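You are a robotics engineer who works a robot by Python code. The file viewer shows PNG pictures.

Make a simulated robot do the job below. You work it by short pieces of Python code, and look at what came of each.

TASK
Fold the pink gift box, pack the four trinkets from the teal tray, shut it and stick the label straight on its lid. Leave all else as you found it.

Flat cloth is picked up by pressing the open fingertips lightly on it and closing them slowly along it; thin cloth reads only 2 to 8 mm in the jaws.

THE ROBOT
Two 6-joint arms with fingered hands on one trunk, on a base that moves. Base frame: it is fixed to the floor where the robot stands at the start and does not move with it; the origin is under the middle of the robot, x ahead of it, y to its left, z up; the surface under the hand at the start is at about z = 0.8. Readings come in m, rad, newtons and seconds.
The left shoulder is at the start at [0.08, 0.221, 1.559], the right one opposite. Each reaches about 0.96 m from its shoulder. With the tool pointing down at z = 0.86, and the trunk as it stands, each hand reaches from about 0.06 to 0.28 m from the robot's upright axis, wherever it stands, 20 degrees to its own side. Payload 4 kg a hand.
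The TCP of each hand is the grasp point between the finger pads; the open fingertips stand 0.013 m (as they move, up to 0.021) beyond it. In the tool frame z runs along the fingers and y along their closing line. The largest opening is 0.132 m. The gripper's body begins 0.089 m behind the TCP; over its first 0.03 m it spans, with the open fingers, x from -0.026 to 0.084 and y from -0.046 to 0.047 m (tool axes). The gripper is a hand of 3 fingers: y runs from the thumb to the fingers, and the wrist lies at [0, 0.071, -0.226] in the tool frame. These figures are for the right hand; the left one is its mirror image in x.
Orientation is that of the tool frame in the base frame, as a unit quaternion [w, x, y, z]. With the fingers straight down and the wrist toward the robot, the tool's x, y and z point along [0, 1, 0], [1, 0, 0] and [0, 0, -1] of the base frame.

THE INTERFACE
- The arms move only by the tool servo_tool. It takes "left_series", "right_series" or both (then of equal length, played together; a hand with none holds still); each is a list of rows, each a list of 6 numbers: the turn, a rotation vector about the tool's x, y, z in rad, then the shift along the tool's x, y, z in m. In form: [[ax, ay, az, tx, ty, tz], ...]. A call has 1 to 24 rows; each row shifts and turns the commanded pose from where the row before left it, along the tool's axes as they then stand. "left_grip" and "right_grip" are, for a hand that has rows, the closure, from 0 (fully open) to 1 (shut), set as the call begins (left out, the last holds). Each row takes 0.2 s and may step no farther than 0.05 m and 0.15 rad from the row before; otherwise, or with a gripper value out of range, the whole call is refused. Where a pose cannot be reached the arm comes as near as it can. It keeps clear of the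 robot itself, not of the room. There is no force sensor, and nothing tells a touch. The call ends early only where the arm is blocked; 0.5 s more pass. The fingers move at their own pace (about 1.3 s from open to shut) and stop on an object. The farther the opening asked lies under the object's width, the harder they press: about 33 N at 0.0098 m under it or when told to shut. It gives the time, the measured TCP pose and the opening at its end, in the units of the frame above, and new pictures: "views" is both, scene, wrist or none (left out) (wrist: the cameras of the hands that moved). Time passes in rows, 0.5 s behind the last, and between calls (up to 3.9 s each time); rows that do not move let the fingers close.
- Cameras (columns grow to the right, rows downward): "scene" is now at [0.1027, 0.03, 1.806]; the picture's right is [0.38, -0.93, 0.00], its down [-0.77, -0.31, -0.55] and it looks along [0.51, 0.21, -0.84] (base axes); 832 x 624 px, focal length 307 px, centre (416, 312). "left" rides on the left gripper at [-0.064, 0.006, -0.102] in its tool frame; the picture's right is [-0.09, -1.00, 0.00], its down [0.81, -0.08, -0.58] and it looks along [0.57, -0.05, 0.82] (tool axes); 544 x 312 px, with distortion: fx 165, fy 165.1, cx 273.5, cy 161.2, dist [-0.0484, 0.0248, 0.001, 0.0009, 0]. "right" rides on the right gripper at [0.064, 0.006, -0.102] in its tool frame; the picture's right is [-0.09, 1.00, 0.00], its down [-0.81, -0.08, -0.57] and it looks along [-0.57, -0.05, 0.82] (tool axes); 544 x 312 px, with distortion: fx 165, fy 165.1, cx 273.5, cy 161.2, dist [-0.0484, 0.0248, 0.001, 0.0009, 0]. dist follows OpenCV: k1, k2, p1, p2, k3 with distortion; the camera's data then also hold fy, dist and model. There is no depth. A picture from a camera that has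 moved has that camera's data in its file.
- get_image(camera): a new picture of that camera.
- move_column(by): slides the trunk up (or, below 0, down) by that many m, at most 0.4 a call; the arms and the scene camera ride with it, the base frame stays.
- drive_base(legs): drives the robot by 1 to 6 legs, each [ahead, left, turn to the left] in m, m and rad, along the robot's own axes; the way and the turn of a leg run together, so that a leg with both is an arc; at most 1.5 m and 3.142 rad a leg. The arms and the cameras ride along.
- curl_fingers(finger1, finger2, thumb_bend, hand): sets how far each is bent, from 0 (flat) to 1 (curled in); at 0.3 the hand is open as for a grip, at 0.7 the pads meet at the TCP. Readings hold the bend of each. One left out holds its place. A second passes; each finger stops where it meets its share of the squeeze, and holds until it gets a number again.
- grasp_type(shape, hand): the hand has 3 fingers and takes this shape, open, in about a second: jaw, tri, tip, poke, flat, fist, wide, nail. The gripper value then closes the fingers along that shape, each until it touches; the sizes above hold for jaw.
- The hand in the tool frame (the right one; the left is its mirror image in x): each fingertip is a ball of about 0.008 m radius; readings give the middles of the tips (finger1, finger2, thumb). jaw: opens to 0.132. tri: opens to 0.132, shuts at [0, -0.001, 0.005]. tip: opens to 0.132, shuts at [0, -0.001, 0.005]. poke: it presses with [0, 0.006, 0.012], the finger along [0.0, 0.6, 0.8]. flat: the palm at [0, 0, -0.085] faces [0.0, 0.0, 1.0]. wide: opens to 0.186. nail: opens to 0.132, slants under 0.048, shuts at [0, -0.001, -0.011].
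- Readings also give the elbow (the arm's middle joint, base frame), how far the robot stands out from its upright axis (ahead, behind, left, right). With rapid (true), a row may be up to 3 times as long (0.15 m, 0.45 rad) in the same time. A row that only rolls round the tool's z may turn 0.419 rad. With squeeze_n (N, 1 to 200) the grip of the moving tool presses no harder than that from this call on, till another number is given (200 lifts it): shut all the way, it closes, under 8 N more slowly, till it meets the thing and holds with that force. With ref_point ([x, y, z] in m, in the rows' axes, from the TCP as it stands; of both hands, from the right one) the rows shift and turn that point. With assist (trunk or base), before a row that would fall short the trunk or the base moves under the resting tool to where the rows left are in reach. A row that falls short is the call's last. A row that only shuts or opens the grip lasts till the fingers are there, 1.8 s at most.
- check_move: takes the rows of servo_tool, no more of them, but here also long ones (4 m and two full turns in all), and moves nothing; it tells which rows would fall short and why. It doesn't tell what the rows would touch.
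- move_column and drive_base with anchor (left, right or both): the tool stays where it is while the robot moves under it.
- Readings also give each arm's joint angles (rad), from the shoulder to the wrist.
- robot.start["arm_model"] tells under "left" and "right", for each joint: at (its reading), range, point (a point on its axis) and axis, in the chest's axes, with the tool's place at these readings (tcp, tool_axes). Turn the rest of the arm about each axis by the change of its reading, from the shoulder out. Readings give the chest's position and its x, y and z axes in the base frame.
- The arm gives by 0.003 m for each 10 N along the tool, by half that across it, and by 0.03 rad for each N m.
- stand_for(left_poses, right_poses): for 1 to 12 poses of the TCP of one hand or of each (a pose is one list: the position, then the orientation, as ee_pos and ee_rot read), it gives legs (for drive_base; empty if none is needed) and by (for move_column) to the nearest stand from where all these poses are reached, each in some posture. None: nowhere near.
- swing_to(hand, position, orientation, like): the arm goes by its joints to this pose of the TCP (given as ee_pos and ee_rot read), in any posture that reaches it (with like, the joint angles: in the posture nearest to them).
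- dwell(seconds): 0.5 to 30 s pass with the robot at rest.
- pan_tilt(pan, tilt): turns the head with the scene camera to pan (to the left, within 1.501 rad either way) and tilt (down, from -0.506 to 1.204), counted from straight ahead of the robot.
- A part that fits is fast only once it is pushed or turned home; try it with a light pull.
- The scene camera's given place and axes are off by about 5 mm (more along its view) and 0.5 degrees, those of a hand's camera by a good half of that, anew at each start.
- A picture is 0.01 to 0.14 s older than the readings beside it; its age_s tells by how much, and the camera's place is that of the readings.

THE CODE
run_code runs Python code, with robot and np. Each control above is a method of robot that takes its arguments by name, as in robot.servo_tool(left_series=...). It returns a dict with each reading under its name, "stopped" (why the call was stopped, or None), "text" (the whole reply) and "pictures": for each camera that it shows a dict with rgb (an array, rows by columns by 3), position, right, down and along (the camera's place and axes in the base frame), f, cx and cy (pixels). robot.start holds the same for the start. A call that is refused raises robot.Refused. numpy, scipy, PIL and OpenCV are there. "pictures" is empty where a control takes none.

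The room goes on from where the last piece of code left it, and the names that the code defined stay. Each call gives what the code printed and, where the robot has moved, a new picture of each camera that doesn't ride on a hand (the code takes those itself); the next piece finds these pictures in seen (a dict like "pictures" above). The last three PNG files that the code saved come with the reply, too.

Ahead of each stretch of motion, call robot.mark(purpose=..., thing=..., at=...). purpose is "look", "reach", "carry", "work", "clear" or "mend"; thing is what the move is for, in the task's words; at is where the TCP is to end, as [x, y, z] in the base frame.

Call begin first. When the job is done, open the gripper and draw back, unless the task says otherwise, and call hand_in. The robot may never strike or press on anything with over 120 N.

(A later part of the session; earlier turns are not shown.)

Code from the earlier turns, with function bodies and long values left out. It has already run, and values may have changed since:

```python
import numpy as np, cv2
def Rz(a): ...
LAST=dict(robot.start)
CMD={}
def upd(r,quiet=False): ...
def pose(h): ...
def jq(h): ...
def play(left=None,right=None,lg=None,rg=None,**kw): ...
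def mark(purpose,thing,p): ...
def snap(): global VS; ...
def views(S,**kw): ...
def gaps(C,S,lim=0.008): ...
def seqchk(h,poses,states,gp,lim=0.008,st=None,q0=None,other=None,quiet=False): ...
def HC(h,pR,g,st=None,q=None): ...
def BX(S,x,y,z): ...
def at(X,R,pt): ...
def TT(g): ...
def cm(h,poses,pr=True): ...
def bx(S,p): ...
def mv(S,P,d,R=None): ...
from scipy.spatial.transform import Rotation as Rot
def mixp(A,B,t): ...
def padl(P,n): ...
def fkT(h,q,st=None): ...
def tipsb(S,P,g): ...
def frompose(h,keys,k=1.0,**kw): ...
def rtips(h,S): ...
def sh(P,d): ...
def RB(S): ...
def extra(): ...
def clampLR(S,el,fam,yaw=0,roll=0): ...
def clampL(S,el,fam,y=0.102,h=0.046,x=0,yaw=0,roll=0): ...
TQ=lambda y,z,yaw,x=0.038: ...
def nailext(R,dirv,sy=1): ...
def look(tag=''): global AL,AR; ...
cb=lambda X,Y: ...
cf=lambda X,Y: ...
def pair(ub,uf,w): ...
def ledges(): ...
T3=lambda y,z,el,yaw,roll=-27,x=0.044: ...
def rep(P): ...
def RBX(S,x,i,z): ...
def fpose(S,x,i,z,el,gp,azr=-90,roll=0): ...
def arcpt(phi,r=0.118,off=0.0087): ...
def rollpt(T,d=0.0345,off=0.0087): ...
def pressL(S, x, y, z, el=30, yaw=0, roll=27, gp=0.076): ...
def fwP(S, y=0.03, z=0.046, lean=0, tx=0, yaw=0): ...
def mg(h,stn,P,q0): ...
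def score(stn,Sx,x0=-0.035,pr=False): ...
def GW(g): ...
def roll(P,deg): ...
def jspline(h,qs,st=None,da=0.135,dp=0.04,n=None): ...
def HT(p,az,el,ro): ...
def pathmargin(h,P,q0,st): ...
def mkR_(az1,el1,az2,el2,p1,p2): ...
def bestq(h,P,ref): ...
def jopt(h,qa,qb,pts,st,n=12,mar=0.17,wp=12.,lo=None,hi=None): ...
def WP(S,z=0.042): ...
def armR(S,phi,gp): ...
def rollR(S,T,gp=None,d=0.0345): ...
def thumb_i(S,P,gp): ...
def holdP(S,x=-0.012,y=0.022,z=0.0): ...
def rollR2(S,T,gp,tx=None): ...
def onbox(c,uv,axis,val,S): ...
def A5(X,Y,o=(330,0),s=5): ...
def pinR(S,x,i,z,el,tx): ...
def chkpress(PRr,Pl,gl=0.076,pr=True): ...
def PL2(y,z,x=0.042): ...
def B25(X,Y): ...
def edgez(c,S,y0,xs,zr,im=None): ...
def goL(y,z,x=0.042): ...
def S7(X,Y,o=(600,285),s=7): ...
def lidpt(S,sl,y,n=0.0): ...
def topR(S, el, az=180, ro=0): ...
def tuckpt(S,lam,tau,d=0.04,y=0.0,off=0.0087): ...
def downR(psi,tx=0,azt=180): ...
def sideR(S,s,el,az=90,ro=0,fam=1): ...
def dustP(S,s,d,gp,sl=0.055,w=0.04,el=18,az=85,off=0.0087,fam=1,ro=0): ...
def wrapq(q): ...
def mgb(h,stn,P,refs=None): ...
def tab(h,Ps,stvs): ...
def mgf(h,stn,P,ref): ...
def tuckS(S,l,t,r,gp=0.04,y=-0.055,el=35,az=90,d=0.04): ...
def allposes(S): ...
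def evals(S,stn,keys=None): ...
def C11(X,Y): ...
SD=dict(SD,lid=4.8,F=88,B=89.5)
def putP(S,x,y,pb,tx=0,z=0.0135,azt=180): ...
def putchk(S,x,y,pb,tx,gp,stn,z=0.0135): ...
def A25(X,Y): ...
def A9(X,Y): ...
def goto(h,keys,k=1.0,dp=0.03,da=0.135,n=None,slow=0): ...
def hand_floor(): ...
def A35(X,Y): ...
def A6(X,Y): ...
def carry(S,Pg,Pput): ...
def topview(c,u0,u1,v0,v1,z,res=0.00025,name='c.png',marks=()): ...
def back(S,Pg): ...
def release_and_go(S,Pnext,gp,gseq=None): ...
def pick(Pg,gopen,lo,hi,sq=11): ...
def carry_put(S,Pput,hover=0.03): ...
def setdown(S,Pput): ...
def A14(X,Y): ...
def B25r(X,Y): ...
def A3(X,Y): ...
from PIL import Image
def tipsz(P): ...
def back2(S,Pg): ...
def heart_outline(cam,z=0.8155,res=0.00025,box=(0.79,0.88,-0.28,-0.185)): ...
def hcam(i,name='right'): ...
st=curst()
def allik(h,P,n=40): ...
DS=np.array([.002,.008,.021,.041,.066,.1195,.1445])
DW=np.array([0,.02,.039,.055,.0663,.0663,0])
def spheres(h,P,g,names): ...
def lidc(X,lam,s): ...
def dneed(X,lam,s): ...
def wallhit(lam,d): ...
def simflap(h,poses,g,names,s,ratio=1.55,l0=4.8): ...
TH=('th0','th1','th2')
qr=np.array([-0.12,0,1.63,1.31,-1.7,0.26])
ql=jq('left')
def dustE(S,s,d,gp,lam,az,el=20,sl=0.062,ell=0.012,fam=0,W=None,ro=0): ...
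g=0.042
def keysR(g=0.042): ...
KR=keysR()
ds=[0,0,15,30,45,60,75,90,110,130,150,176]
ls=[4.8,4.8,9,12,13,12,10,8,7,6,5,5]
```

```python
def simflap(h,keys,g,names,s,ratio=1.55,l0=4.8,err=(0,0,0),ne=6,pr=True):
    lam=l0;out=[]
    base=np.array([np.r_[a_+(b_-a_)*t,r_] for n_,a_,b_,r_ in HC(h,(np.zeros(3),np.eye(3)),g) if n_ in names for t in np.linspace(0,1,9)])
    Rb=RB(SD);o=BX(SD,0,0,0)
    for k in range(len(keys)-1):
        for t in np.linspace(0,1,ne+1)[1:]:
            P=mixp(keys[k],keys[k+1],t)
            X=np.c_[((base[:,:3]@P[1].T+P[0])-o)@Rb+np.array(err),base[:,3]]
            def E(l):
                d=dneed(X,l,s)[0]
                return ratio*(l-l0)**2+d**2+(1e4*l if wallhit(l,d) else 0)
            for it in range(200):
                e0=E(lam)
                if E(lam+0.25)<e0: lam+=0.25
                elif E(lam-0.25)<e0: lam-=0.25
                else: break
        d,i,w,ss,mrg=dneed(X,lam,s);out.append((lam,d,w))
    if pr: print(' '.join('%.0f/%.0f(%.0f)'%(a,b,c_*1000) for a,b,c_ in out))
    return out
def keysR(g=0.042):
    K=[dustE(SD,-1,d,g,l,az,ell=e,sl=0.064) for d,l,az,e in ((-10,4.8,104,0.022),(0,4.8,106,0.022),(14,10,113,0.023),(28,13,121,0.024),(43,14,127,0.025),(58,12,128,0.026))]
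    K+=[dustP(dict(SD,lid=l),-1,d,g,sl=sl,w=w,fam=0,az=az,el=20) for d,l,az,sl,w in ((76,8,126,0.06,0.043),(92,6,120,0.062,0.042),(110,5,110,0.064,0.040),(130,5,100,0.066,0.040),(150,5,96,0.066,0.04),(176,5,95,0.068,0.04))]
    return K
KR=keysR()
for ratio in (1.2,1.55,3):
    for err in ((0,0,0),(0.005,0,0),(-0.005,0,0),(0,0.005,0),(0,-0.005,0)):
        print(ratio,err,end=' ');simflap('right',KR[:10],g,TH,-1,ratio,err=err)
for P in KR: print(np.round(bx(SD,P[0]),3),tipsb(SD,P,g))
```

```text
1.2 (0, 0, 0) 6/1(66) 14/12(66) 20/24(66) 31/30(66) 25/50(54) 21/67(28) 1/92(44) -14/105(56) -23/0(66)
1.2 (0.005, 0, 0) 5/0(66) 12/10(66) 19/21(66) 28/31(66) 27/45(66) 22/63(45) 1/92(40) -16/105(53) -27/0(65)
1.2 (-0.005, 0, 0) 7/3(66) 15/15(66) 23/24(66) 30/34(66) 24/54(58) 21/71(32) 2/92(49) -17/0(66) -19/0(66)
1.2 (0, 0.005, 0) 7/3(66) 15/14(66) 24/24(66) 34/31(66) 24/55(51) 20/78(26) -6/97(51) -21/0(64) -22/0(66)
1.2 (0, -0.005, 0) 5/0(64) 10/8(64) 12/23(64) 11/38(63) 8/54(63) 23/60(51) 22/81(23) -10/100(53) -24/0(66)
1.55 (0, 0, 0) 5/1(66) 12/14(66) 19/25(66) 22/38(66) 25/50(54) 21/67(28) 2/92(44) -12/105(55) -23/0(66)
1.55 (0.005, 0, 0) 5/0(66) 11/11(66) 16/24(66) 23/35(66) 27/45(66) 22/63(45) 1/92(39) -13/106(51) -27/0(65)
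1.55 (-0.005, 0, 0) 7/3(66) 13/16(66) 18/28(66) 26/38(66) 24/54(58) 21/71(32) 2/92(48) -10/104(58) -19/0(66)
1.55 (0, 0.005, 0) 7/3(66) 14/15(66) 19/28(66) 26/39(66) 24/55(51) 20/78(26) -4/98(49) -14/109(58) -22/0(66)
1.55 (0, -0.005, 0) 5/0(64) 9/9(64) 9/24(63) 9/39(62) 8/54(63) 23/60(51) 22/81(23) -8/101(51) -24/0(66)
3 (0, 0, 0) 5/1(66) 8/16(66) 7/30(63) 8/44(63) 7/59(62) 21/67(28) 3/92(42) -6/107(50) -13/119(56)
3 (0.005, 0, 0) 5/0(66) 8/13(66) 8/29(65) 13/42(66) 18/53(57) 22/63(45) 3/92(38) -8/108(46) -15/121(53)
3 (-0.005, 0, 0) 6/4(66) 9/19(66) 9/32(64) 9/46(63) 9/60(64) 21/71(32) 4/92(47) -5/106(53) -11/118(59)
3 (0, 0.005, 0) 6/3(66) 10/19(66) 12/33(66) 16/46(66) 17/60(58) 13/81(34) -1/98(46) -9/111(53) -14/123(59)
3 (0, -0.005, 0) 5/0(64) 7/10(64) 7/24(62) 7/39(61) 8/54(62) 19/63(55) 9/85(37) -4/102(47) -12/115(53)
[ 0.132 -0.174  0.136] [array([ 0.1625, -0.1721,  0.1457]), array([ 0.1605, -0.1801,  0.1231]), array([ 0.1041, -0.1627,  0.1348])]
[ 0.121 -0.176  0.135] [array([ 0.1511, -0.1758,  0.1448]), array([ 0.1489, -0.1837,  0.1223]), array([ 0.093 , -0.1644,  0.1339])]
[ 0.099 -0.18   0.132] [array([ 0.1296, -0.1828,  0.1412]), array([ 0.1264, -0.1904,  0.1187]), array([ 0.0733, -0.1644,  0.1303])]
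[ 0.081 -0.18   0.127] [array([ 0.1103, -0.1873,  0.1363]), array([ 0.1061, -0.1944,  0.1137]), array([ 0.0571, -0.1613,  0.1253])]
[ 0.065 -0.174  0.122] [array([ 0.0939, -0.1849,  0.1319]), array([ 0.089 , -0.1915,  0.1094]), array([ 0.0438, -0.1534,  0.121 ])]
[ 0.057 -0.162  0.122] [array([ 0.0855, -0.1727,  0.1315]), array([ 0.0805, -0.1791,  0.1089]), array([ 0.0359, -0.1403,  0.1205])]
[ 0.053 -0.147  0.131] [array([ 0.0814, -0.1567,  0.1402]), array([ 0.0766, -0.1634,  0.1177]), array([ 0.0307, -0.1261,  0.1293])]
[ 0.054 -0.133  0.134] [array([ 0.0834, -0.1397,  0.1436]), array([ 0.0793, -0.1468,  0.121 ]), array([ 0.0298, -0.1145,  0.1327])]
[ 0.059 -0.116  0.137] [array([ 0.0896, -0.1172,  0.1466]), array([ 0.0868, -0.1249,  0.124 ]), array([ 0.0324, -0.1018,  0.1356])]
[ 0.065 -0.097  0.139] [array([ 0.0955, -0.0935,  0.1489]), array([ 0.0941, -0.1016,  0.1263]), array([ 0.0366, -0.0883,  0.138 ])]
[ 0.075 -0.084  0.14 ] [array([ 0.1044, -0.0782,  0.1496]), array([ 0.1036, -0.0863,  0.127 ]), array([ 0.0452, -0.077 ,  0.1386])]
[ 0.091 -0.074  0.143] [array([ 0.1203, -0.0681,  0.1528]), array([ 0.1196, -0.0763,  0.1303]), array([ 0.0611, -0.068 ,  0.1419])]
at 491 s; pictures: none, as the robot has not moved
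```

```python
LG=np.arange(-25,45.01,0.5)
def Egrid(X,Xf,s,ratio,l0):
    l=np.radians(LG)[:,None];dx=X[:,0]-0.0772;dz=X[:,2]-0.075
    ss=-dx*np.sin(l)+dz*np.cos(l);nn=dx*np.cos(l)+dz*np.sin(l);yy=(s*X[:,1]-0.1073)[None]+0*l
    W=np.interp(ss,DS,DW,left=0,right=0);r=X[:,3]+0.0005
    rho=np.hypot(yy,nn);phi=np.arctan2(-nn,yy);phi=np.where(phi<-2.6,phi+2*np.pi,phi)
    tl=np.sqrt(np.maximum(rho**2-r**2,0))
    d=np.where(tl<=W,phi+np.arcsin(np.clip(r/rho,0,1)),phi+np.arccos(np.clip((rho**2+W**2-r**2)/(2*rho*np.maximum(W,1e-4)),-1,1)))
    d=np.where(rho-r>W,-9,d);i=d.argmax(1);j=np.arange(len(LG));D=np.maximum(np.degrees(d[j,i]),0)
    mrg=(W-tl)[:,-1]
    dx=Xf[:,0]-0.0772;dz=Xf[:,2]-0.075;nf=dx*np.cos(l)+dz*np.sin(l);yf=s*Xf[:,1]-0.1073
    dist=np.where(yf<0,nf,np.hypot(np.maximum(nf,0),yf));pen=np.maximum(Xf[:,3]+0.0005-dist,0).max(1)
    s2=np.linspace(0.006,0.066,16);w2=np.interp(s2,DS,DW);t=np.radians(D)[:,None]
    y=0.1073+w2*np.cos(t);z=0.075+s2*np.cos(l)-w2*np.sin(t)*np.sin(l)
    wp=np.maximum(np.minimum(y-0.1105,0.076-z),0).max(1)
    return ratio*(LG-l0)**2+D**2+4e6*(pen+wp),D,mrg
_bs={}
def simf(keys,g,s,fam,ratio=1.55,l0=4.8,err=(0,0,0),ne=4):
    if (g,fam) not in _bs:
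        C=HC('right',(np.zeros(3),np.eye(3)),g)
        A=np.array([np.r_[a_+(b_-a_)*t,r_] for n_,a_,b_,r_ in C if n_ in('th1','th2') for t in np.linspace(0,1,7)])
        F=np.array([np.r_[b_,r_] for n_,a_,b_,r_ in C if n_ in('f12','f22','f11','f21')])
        _bs[(g,fam)]=(A,F)
    A,F=_bs[(g,fam)];Rb=RB(SD);o=BX(SD,0,0,0);k_=int(np.argmin(abs(LG-l0)));out=[]
    XA=[(A[:,:3]@P[1].T+P[0]-o)@Rb+np.array(err) for P in keys];XF=[(F[:,:3]@P[1].T+P[0]-o)@Rb+np.array(err) for P in keys]
    for k in range(len(keys)-1):
        for t in np.linspace(0,1,ne+1)[1:]:
            E,D,mrg=Egrid(np.c_[XA[k]*(1-t)+XA[k+1]*t,A[:,3]],np.c_[XF[k]*(1-t)+XF[k+1]*t,F[:,3]],s,ratio,l0)
            while k_+1<len(LG) and E[k_+1]<E[k_]: k_+=1
            while k_>0 and E[k_-1]<E[k_]: k_-=1
            out.append((LG[k_],D[k_],mrg[k_]))
    return np.array(out)
g=0.034
def tipkey(x,y,z,az,el=20): return at(BX(SD,x,y,z),sideR(SD,-1,el,az,0,0),TT(g))
V0=np.array([[0.100,-0.160,0.126,108],[0.088,-0.162,0.125,112],[0.072,-0.163,0.123,120],[0.056,-0.160,0.121,129],[0.042,-0.150,0.120,134],[0.033,-0.136,0.120,132],[0.031,-0.122,0.123,120],[0.034,-0.110,0.127,104],[0.038,-0.097,0.132,96],[0.044,-0.085,0.136,93],[0.052,-0.076,0.139,93],[0.0615,-0.071,0.141,93]])
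CASES=[(1.2,(0,0,0)),(1.55,(0.004,0,0)),(1.55,(-0.004,0,0)),(1.55,(0,0.004,0)),(1.55,(0,-0.004,0)),(4,(0,0,0)),(4,(-0.003,-0.003,-0.003))]
def show(V):
    K=[tipkey(*v) for v in V]
    for ratio,err in CASES:
        o=simf(K,g,-1,0,ratio,err=err)[3::4];print(ratio,err,' '.join('%.0f/%.0f(%.0f)'%(a,b,c_*1000) for a,b,c_ in o))
show(V0)
```

```text
1.2 (0, 0, 0) 9/6(1) 14/17(3) 21/30(7) 28/42(19) 23/59(28) 22/77(37) -6/98(11) -2/117(20) -7/131(17) -12/141(14) -19/146(12)
1.55 (0.004, 0, 0) 7/4(-0) 12/16(2) 11/33(6) 10/50(12) 24/57(29) 20/75(39) -6/99(15) -6/117(20) -10/132(17) -16/142(14) -22/147(13)
1.55 (-0.004, 0, 0) 10/9(2) 13/21(3) 16/35(6) 22/48(16) 22/62(25) 22/78(34) -4/98(10) 2/117(22) -4/130(17) -10/139(13) -16/145(12)
1.55 (0, 0.004, 0) 10/9(4) 13/22(7) 22/32(11) 21/50(20) 22/64(30) 9/87(24) -1/104(17) -2/122(19) -7/135(15) -12/143(11) -19/148(9)
1.55 (0, -0.004, 0) 6/1(-2) 10/13(-1) 7/29(0) 6/46(4) 6/62(9) 22/69(35) 0/93(19) -2/112(21) -7/127(19) -12/137(16) -19/143(15)
4 (0, 0, 0) 6/8(2) 7/22(3) 5/34(4) 6/51(7) 6/65(12) 10/81(23) 0/99(19) -2/117(20) -7/131(17) -12/141(14) -19/146(12)
4 (-0.003, -0.003, -0.003) 6/3(-1) 6/16(-1) 6/30(-1) 6/47(2) 6/63(6) 10/78(18) 2/95(17) 0/113(20) -5/128(17) -11/138(14) -18/144(12)
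at 491 s; pictures: none, as the robot has not moved
```

```python
g=0.04
V1=np.array([[0.106,-0.161,0.126,108],[0.088,-0.163,0.125,112],[0.072,-0.165,0.123,121],[0.056,-0.163,0.121,130],[0.041,-0.154,0.120,135],[0.030,-0.139,0.121,134],[0.029,-0.124,0.125,121],[0.035,-0.111,0.129,103],[0.037,-0.098,0.133,95],[0.039,-0.085,0.137,93],[0.041,-0.073,0.140,93]])
show(V1)
KR=[tipkey(*v) for v in V1]
ds=[0,8,22,37,53,69,90,110,125,135,142];ls=[4.8,7,9,10,10,10,5,0,-3,-5,-6]
seqchk('right',KR,[dict(SD,lid=l,dR=d) for l,d in zip(ls,ds)],[g]*len(KR),0.012,q0=qr)
p0=pose('right')
Pd0=KR[0]
K1=mv(SD,p0,(-0.005,-0.002,0.078)); K2=(BX(SD,-0.018,-0.09,0.122),p0[1])
qa=mg('right',st,K2,jq('right'))[1]
Pk5=mv(SD,Pd0,(0.002,-0.03,0.004))
qb=mg('right',st,Pk5,qr)[1]
pts=[K2[0],BX(SD,-0.018,-0.19,0.135),BX(SD,0.015,-0.25,0.14),BX(SD,0.085,-0.255,0.14),Pk5[0]]
Q=jopt('right',qa,qb,pts,st,n=12)
mid=[tuple(fkT('right',q_,st)[:2]) for q_ in Q[1:-1]]
PRa,PRn=frompose('right',[K1,K2]+mid+[Pk5,Pd0],dp=0.045,da=0.144,k=0.5)
print(len(PRa))
seqchk('right',PRn,[SD]*len(PRn),[0.053]*8+[0.04]*(len(PRn)-8),0.02)
print([np.round(bx(SD,p[0]),3) for p in PRn[::3]])
```

```text
1.2 (0, 0, 0) 8/5(0) 12/17(1) 17/30(4) 22/43(13) 24/58(25) 21/74(36) -6/97(14) -7/113(14) -8/127(11) -9/137(6)
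1.55 (0.004, 0, 0) 6/3(-1) 10/15(0) 14/29(3) 20/43(12) 24/55(27) 21/71(38) -6/98(18) -10/114(14) -11/127(12) -12/137(7)
1.55 (-0.004, 0, 0) 8/8(1) 7/19(1) 8/31(1) 6/47(2) 7/65(6) 20/76(32) -3/97(13) -4/113(14) -5/126(11) -6/136(7)
1.55 (0, 0.004, 0) 9/8(4) 12/20(5) 19/32(8) 20/48(15) 22/62(27) 21/82(38) -8/101(11) -7/117(13) -8/130(10) -9/139(4)
1.55 (0, -0.004, 0) 5/0(-2) 8/10(-3) 8/24(-2) 6/42(0) 6/60(5) 22/66(34) 2/92(22) -7/108(15) -8/123(13) -9/134(9)
4 (0, 0, 0) 6/7(1) 5/17(1) 6/30(1) 6/46(4) 6/64(9) 10/78(23) 0/98(21) -6/113(15) -8/127(11) -9/137(6)
4 (-0.003, -0.003, -0.003) 5/2(-2) 6/13(-3) 6/25(-4) 4/42(-4) 6/61(2) 11/75(18) 3/93(20) -4/109(14) -6/123(11) -7/134(7)
right 11 rows; ikerr 0.0001 margin [1.18 0.67 0.56 1.56 0.47 2.33] max step 0.48 other (9,) q end [-0.35 -0.02  1.68  1.3  -1.52  0.33]
    ('th1', 'dR') rows 0-5 min -1.1 mm at 1
    ('th2', 'dR') rows 0-10 min 0.4 mm at 1
    ('f12', 'lid') rows 7-10 min 0.3 mm at 9
    ('f12', 'dR') rows 7-8 min 6.9 mm at 8
    ('f22', 'lid') rows 8-10 min 1.8 mm at 8
    ('f22', 'dR') rows 8-9 min 4.8 mm at 8
    ('f11', 'lid') rows 9-10 min 9.4 mm at 9
    ('f21', 'lid') rows 9-10 min 11.7 mm at 10
32
right 32 rows; ikerr 0.0001 margin [0.8  0.78 0.28 1.55 0.17 1.07] max step 0.21 other (9,) q end [-0.1  -0.17  1.79  1.3  -1.5   0.3 ]
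    ('th0', 'lid') rows 0-2 min 10.6 mm at 1
    ('th1', 'B') rows 0-0 min 19.8 mm at 0
    ('th1', 'lid') rows 0-2 min 12.1 mm at 1
    ('th0', 'dR') rows 31-31 min 18.1 mm at 31
    ('th1', 'dR') rows 31-31 min 4.2 mm at 31
    ('th2', 'dR') rows 31-31 min 6.3 mm at 31
[array([0.   , 0.043, 0.051]), array([-0.014, -0.035,  0.118]), array([-0.021, -0.12 ,  0.123]), array([-0.021, -0.171,  0.131]), array([-0.01 , -0.208,  0.137]), array([ 0.005, -0.236,  0.139]), array([ 0.022, -0.253,  0.139]), array([ 0.054, -0.259,  0.14 ]), array([ 0.089, -0.252,  0.14 ]), array([ 0.116, -0.231,  0.136]), array([ 0.135, -0.195,  0.13 ])]
at 491 s; pictures: none, as the robot has not moved
```

```python
c_=CMD['right']
Pc=clampL(SD,35,1,x=-0.003,h=0.043)
Pc1=(Pc[0]-0.045*Pc[1][:,2]+Rz(SD['yaw'])@np.array([-0.002,0,-0.008]),Pc[1])
PLa,PLn=frompose('left',[Pc1],n=8,k=0.8)
seqchk('left',PLn,[SD]*len(PLn),[0.186]*len(PLn),0.012)
r1=[c_,sh(c_,(0,0,0.003))]+PRa[:8]; r2=PRa[8:]
print(len(r1),len(r2))
if cm('right',r1) and cm('left',PLa):
    mark('clear','trinkets',PRn[7][0])
    play(right=r1,rg=GW(0.053)); extra()
    snap(); im=Image.fromarray(VS['right']['rgb']); im.resize((im.width*2,im.height*2),Image.LANCZOS).save('/tmp/v_right.png')
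    if LAST['stopped'] is None and cm('right',r2):
        mark('reach','pink gift box',Pd0[0])
        L=[CMD['left']]*(len(r2)-len(PLa)-2)+PLa
        play(left=padl([CMD['left']]*4+PLa,len(r2)),right=r2,lg=GW(0.186),rg=GW(0.04)); extra()
        snap(); views(SD)
```

```text
left 8 rows; ikerr 0.0000 margin [0.98 1.45 0.96 1.57 0.13 0.55] max step 0.07 other (9,) q end [ 0.69  0.43  0.99  1.07 -1.77  2.45]
    ('th2', 'dL') rows 2-5 min -1.4 mm at 4
    ('th1', 'dL') rows 4-5 min 8.5 mm at 5
10 24
   CM: every row is in reach
   CM: every row is in reach
Traceback (most recent call last):
  File "code400", line 10, in <module>
    play(right=r1,rg=GW(0.053)); extra()
    ~~~~^^^^^^^^^^^^^^^^^^^^^^^
TypeError: show() missing 1 required positional argument: 'V'
at 494 s; pictures: scene
```

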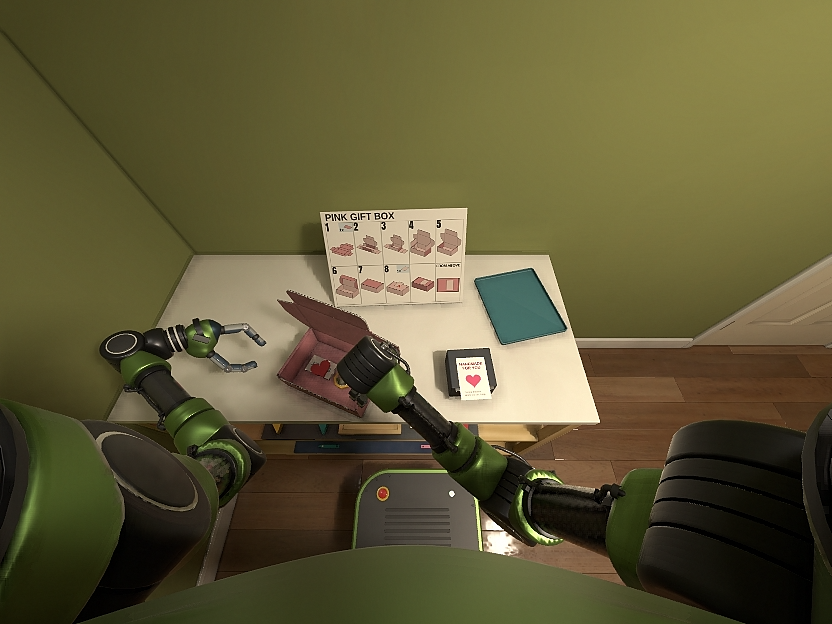

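```python
showV=show
def show():
    for h in ('left','right'):
        p,R=pose(h)
        print(h,'p',np.round(p,4),'err mm',np.round((p-CMD[h][0])*1000,1),'deg',np.round(np.degrees(Rot.from_matrix(R@CMD[h][1].T).as_rotvec()),1),'gap',LAST[h+'_finger_gap'],'q',np.round(jq(h),2))
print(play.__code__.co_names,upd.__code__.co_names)
import dis
dis.dis(play)
show(); print(LAST['t'], np.round(CMD['right'][0]-r1[-1][0],4))
```

```text
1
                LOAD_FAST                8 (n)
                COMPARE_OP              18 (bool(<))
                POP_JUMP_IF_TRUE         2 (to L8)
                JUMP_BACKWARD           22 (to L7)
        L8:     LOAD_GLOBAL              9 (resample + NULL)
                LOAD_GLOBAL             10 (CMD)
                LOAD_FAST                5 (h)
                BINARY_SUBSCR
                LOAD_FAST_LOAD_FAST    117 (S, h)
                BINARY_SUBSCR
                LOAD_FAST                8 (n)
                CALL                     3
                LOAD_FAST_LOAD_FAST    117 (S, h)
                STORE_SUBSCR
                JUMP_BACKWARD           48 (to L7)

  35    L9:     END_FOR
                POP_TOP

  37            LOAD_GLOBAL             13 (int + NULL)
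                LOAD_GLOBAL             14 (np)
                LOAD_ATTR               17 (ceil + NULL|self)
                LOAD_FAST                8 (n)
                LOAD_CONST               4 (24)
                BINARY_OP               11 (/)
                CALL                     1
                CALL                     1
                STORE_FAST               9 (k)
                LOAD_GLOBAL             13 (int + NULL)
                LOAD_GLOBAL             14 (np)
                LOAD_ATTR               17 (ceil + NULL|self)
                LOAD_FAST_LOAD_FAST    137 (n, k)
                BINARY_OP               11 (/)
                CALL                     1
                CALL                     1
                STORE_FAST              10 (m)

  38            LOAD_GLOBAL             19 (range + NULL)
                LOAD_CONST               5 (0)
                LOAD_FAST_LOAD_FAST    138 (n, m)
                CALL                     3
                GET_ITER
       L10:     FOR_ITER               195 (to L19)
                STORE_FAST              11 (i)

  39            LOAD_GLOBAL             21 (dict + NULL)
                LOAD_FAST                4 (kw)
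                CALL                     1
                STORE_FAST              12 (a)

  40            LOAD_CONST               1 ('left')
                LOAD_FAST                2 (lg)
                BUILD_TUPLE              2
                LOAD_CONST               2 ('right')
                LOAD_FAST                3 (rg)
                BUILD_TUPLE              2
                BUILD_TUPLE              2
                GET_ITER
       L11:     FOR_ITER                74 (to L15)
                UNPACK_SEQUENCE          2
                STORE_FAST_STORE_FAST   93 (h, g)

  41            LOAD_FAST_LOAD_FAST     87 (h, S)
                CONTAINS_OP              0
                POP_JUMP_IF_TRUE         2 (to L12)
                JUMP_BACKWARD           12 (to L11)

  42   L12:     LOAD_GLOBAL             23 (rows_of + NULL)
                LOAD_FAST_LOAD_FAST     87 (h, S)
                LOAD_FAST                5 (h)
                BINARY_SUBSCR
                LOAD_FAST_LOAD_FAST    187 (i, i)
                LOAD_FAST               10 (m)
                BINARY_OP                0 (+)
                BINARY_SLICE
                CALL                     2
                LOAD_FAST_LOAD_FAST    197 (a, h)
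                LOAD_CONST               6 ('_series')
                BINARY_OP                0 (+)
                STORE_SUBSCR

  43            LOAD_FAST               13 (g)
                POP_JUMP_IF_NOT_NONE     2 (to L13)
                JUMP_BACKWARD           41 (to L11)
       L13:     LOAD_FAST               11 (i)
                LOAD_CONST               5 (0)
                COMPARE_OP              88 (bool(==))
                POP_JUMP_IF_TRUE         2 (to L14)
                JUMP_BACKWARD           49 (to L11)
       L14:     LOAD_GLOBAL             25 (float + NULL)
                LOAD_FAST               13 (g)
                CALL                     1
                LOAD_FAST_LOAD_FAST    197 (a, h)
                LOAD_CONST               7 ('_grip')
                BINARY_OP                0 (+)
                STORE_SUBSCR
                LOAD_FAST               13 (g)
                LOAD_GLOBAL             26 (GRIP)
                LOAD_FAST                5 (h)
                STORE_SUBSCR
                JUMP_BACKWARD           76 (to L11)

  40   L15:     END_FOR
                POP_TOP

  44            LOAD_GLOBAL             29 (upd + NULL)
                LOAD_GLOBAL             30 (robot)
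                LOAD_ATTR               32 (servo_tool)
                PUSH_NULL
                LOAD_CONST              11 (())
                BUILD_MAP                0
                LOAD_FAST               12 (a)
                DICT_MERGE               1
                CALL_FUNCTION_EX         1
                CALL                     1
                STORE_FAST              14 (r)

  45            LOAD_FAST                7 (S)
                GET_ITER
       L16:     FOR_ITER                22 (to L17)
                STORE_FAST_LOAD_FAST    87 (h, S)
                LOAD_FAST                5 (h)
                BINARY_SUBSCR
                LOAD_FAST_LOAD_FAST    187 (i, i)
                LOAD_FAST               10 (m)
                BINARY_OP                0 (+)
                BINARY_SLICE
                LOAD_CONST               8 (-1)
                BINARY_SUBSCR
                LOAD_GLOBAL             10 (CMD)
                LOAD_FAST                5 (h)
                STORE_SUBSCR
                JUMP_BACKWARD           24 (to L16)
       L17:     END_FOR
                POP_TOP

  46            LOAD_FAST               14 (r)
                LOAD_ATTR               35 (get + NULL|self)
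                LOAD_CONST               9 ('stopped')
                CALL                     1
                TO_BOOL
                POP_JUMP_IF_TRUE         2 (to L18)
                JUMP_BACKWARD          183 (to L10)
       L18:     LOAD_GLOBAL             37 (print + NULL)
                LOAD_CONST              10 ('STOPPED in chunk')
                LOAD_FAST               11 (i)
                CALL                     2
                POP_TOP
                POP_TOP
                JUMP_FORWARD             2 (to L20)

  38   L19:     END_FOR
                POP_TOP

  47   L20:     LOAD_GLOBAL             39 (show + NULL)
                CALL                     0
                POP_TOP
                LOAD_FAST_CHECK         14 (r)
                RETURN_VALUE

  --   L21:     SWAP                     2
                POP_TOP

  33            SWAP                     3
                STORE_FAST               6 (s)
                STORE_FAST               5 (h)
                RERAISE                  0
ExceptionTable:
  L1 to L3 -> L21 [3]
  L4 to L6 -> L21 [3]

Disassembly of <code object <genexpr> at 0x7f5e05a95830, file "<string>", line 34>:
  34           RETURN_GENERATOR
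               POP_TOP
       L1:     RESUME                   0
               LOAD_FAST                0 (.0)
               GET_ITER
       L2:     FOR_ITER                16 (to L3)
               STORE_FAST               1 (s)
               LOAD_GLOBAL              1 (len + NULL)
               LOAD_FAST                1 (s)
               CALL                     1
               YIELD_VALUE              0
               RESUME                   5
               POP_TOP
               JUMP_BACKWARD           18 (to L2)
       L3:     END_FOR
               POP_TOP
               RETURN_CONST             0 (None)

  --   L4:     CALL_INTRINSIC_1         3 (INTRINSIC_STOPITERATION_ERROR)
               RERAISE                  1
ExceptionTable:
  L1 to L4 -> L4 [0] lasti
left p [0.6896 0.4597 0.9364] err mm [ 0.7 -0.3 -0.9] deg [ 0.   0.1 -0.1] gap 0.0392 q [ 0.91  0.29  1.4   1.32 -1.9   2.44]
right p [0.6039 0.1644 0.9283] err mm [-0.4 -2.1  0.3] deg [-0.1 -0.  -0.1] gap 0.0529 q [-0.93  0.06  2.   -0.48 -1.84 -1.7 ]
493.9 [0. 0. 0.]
at 494 s; pictures: none, as the robot has not moved
```

```python
snap(); im=Image.fromarray(VS['right']['rgb']); im.resize((im.width*2,im.height*2),Image.LANCZOS).save('/tmp/v_pack.png')
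pl=pose('left')
Pv=(BX(SD,-0.04,0.172,0.085),mixp(pl,Pc1,0.55)[1])
Pv2=(BX(SD,-0.014,0.155,0.06),mixp(pl,Pc1,0.9)[1])
PLa,PLn=frompose('left',[Pv,Pv2,Pc1],n=12,k=0.8)
res=seqchk('left',PLn,[SD]*len(PLn),[0.186]*len(PLn),0.016)
mn=min([min(list(gaps(HC('left',P,0.186),SD,0.02).values())+[0.02]) for P in PLn]);print(mn)
if mn>0.007 and cm('left',PLa) and cm('right',r2):
    mark('reach','pink gift box',Pd0[0])
    play(left=padl([CMD['left']]*4+PLa,len(r2)),right=r2,lg=GW(0.186),rg=GW(0.04)); extra()
    snap(); views(SD)
```

```text
left 12 rows; ikerr 0.0000 margin [0.97 1.46 0.91 1.57 0.12 0.55] max step 0.06 other (9,) q end [ 0.69  0.44  0.99  1.07 -1.77  2.45]
0.017589957632332585
   CM: every row is in reach
   CM: every row is in reach
left p [0.7303 0.4105 0.8653] err mm [ 1.1 -0.6  0.8] deg [-0.2 -0.1 -0.1] gap 0.1858 q [ 0.7   0.42  1.02  1.07 -1.78  2.46]
right p [0.7304 0.0687 0.9309] err mm [-1.5 -2.1  0.4] deg [-0.1 -0.1 -0.1] gap 0.0392 q [-0.1  -0.19  1.81  1.3  -1.5   0.3 ]
['t: 499.9'] None
at 500 s; pictures: scene, v_pack.png, a.png, b.png
```

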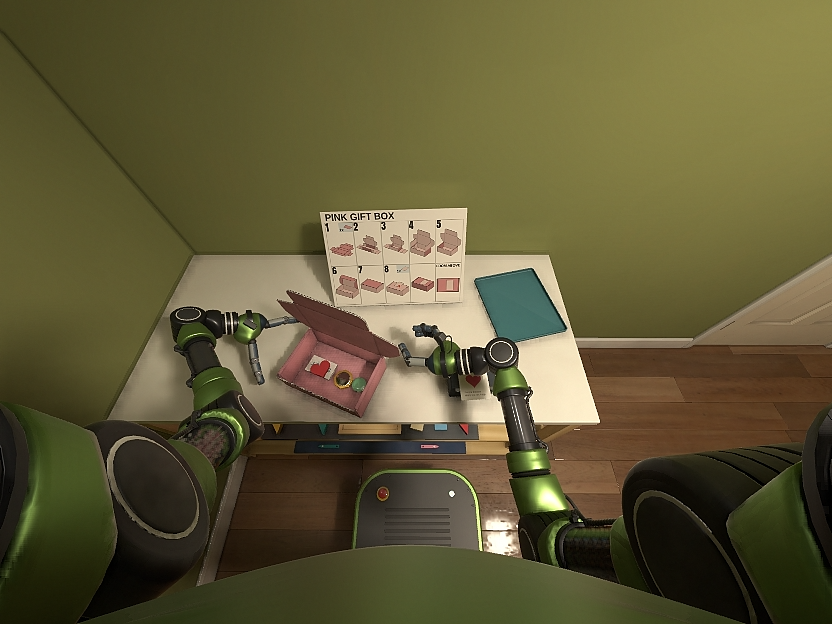

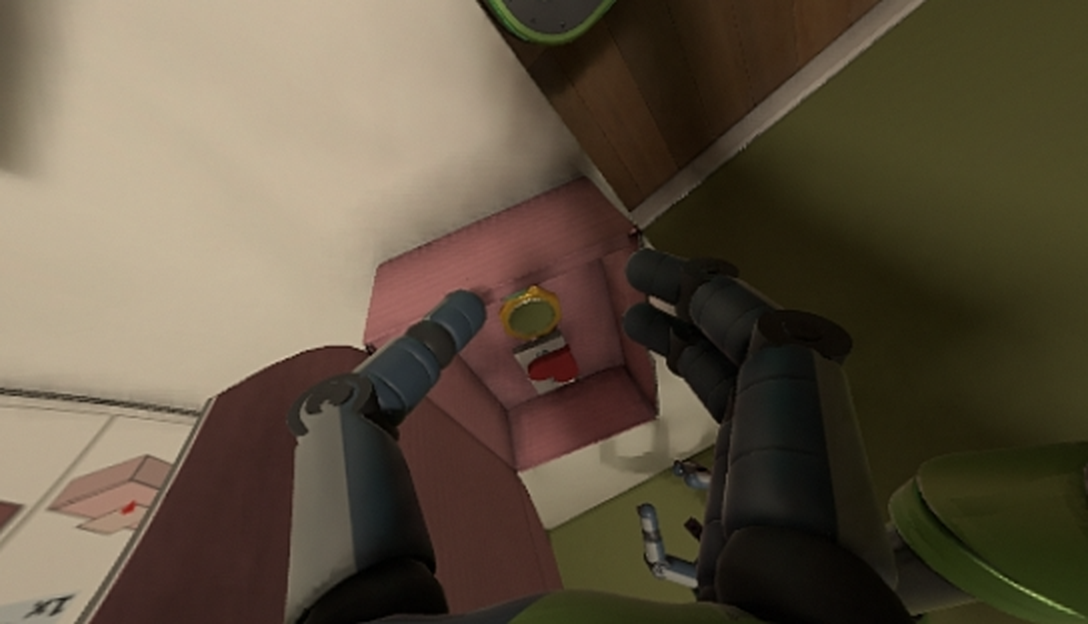

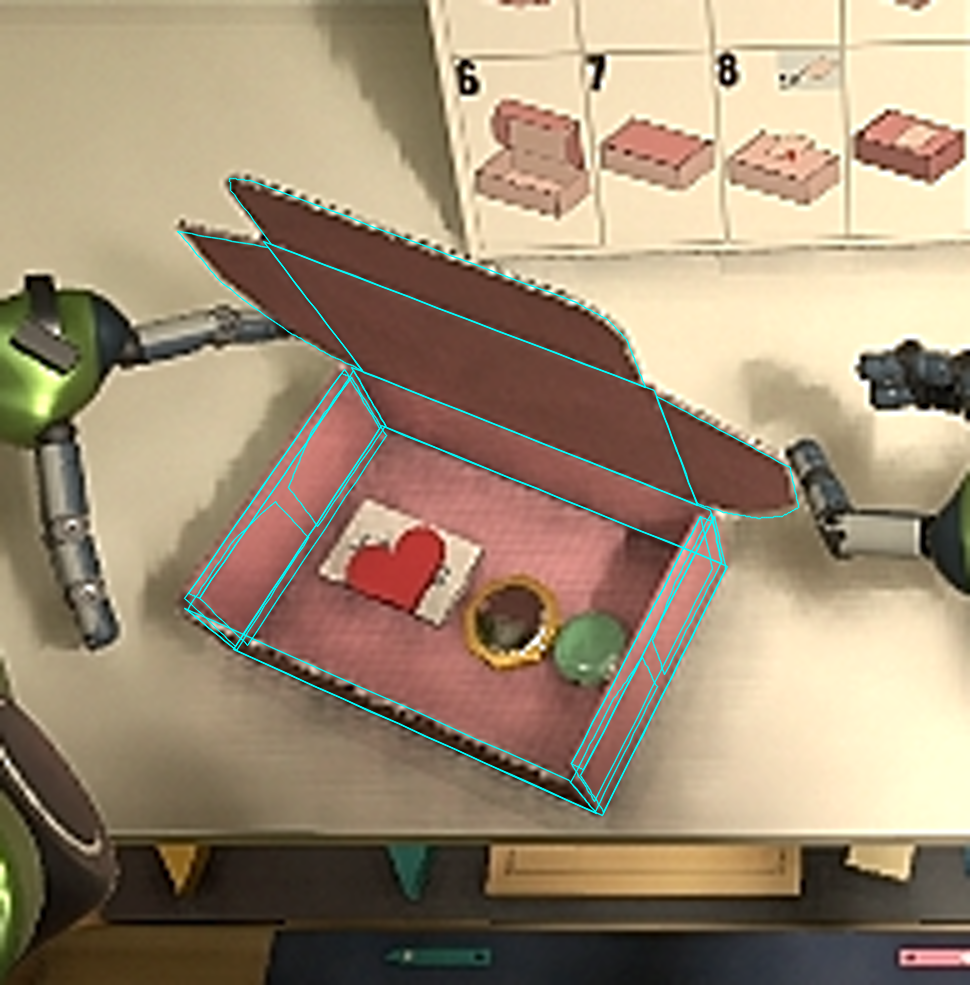

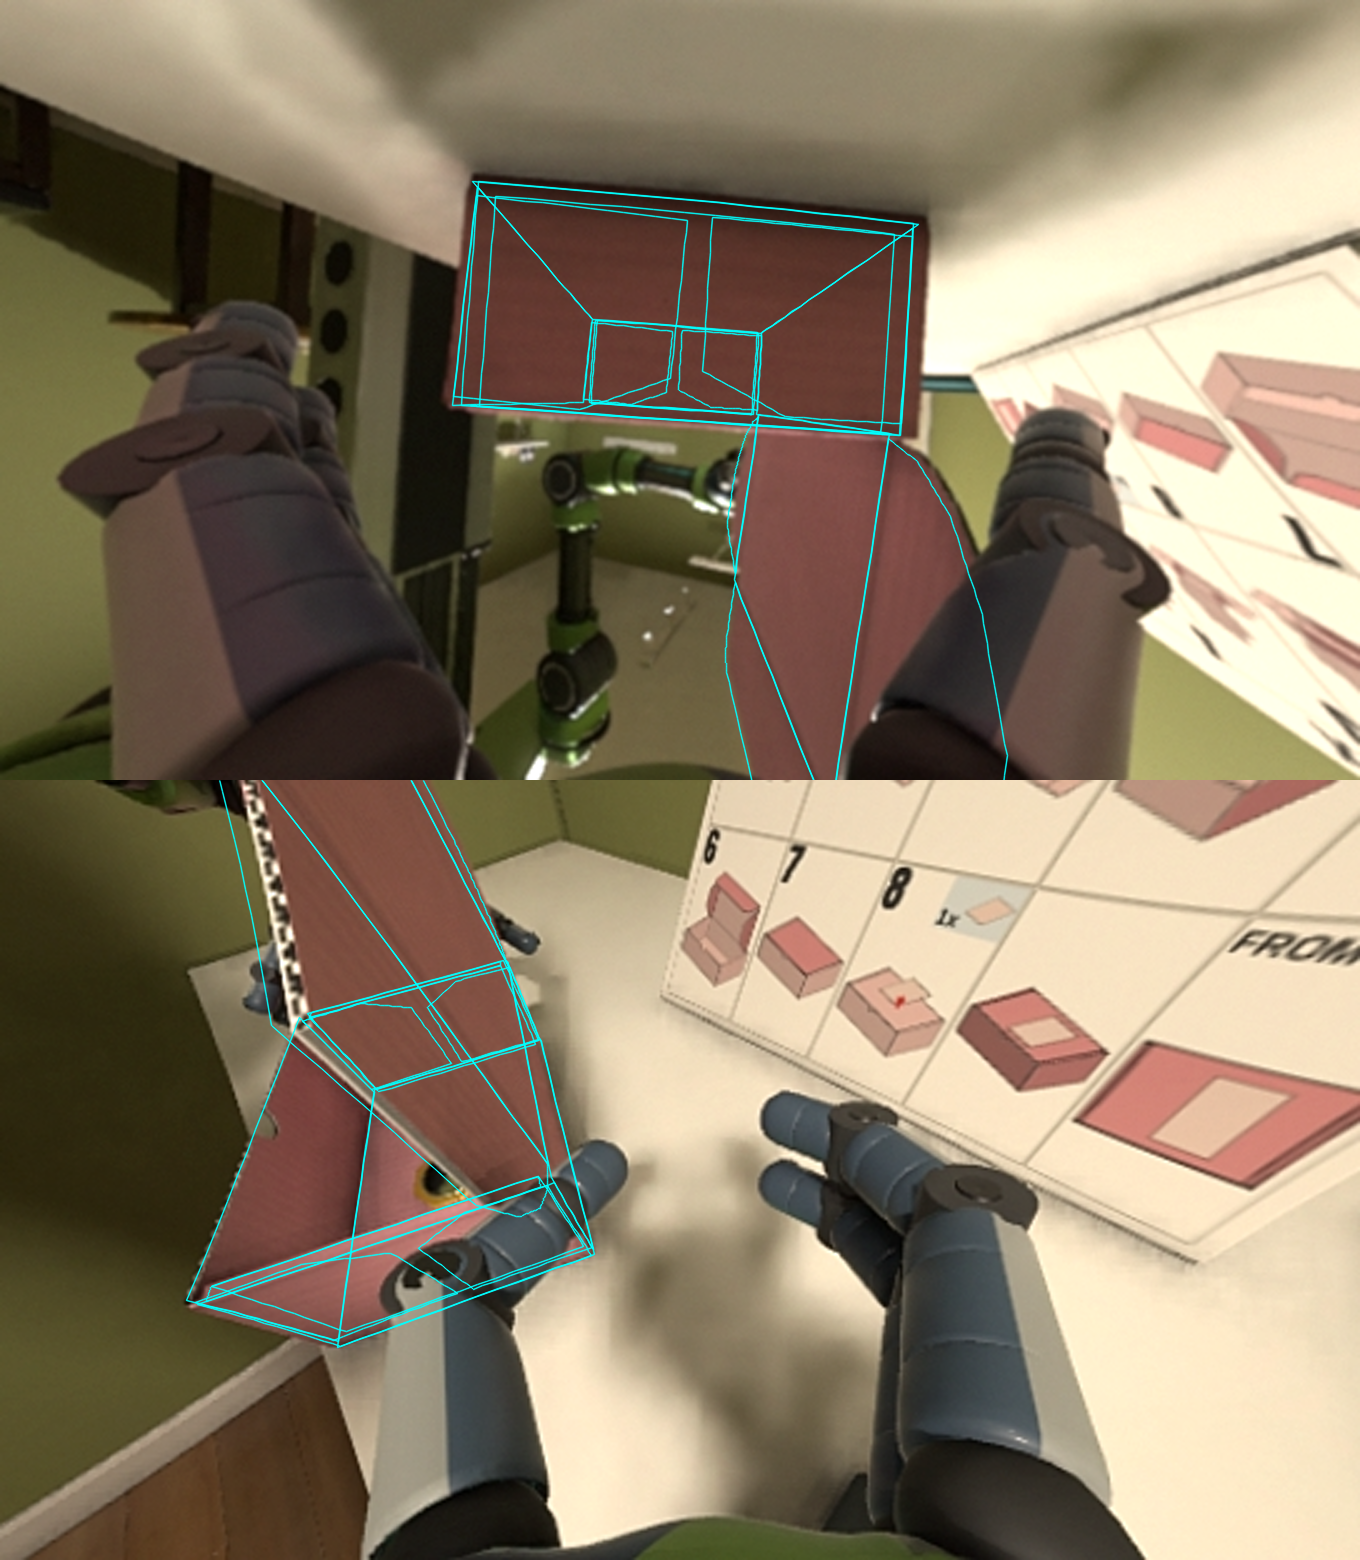

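```python
CARDVIEW=VS['right']
Pc=clampL(SD,35,1,x=-0.0015,h=0.043)
PLa,PLn=frompose('left',[Pc],n=3,k=0.8)
if cm('left',PLa):
    mark('reach','pink gift box',Pc[0])
    play(left=PLa,lg=GW(0.186))
    print(rtips('left',SD))
    c_=CMD['left']
    play(left=[c_,c_],lg=GW(0.13),squeeze_n=14); extra()
    print(rtips('left',SD))
snap(); views(SD)
```

```text
CM: every row is in reach
left p [0.7172 0.3751 0.8456] err mm [-0.4 -1.   0.2] deg [-0.1 -0.1 -0.2] gap 0.1858 q [ 0.66  0.33  1.09  1.08 -1.74  2.47]
right p [0.7303 0.0685 0.9309] err mm [-1.6 -2.3  0.4] deg [-0.1 -0.1 -0.1] gap 0.0392 q [-0.1  -0.19  1.81  1.3  -1.5   0.3 ]
[array([-0.1043,  0.1186,  0.0393]), array([-0.1054,  0.1051,  0.0593]), array([0.1008, 0.1119, 0.051 ])]
left p [0.7173 0.3751 0.8456] err mm [-0.3 -1.   0.2] deg [-0.2 -0.  -0. ] gap 0.1675 q [ 0.66  0.33  1.1   1.08 -1.74  2.47]
right p [0.7305 0.0687 0.9309] err mm [-1.4 -2.1  0.4] deg [-0.1 -0.1 -0.1] gap 0.0392 q [-0.1  -0.19  1.81  1.3  -1.5   0.3 ]
['t: 502.1'] None
[array([-0.0885,  0.1102,  0.0333]), array([-0.0978,  0.101 ,  0.0572]), array([0.0856, 0.1053, 0.0455])]
at 502 s; pictures: scene, a.png, b.png
```

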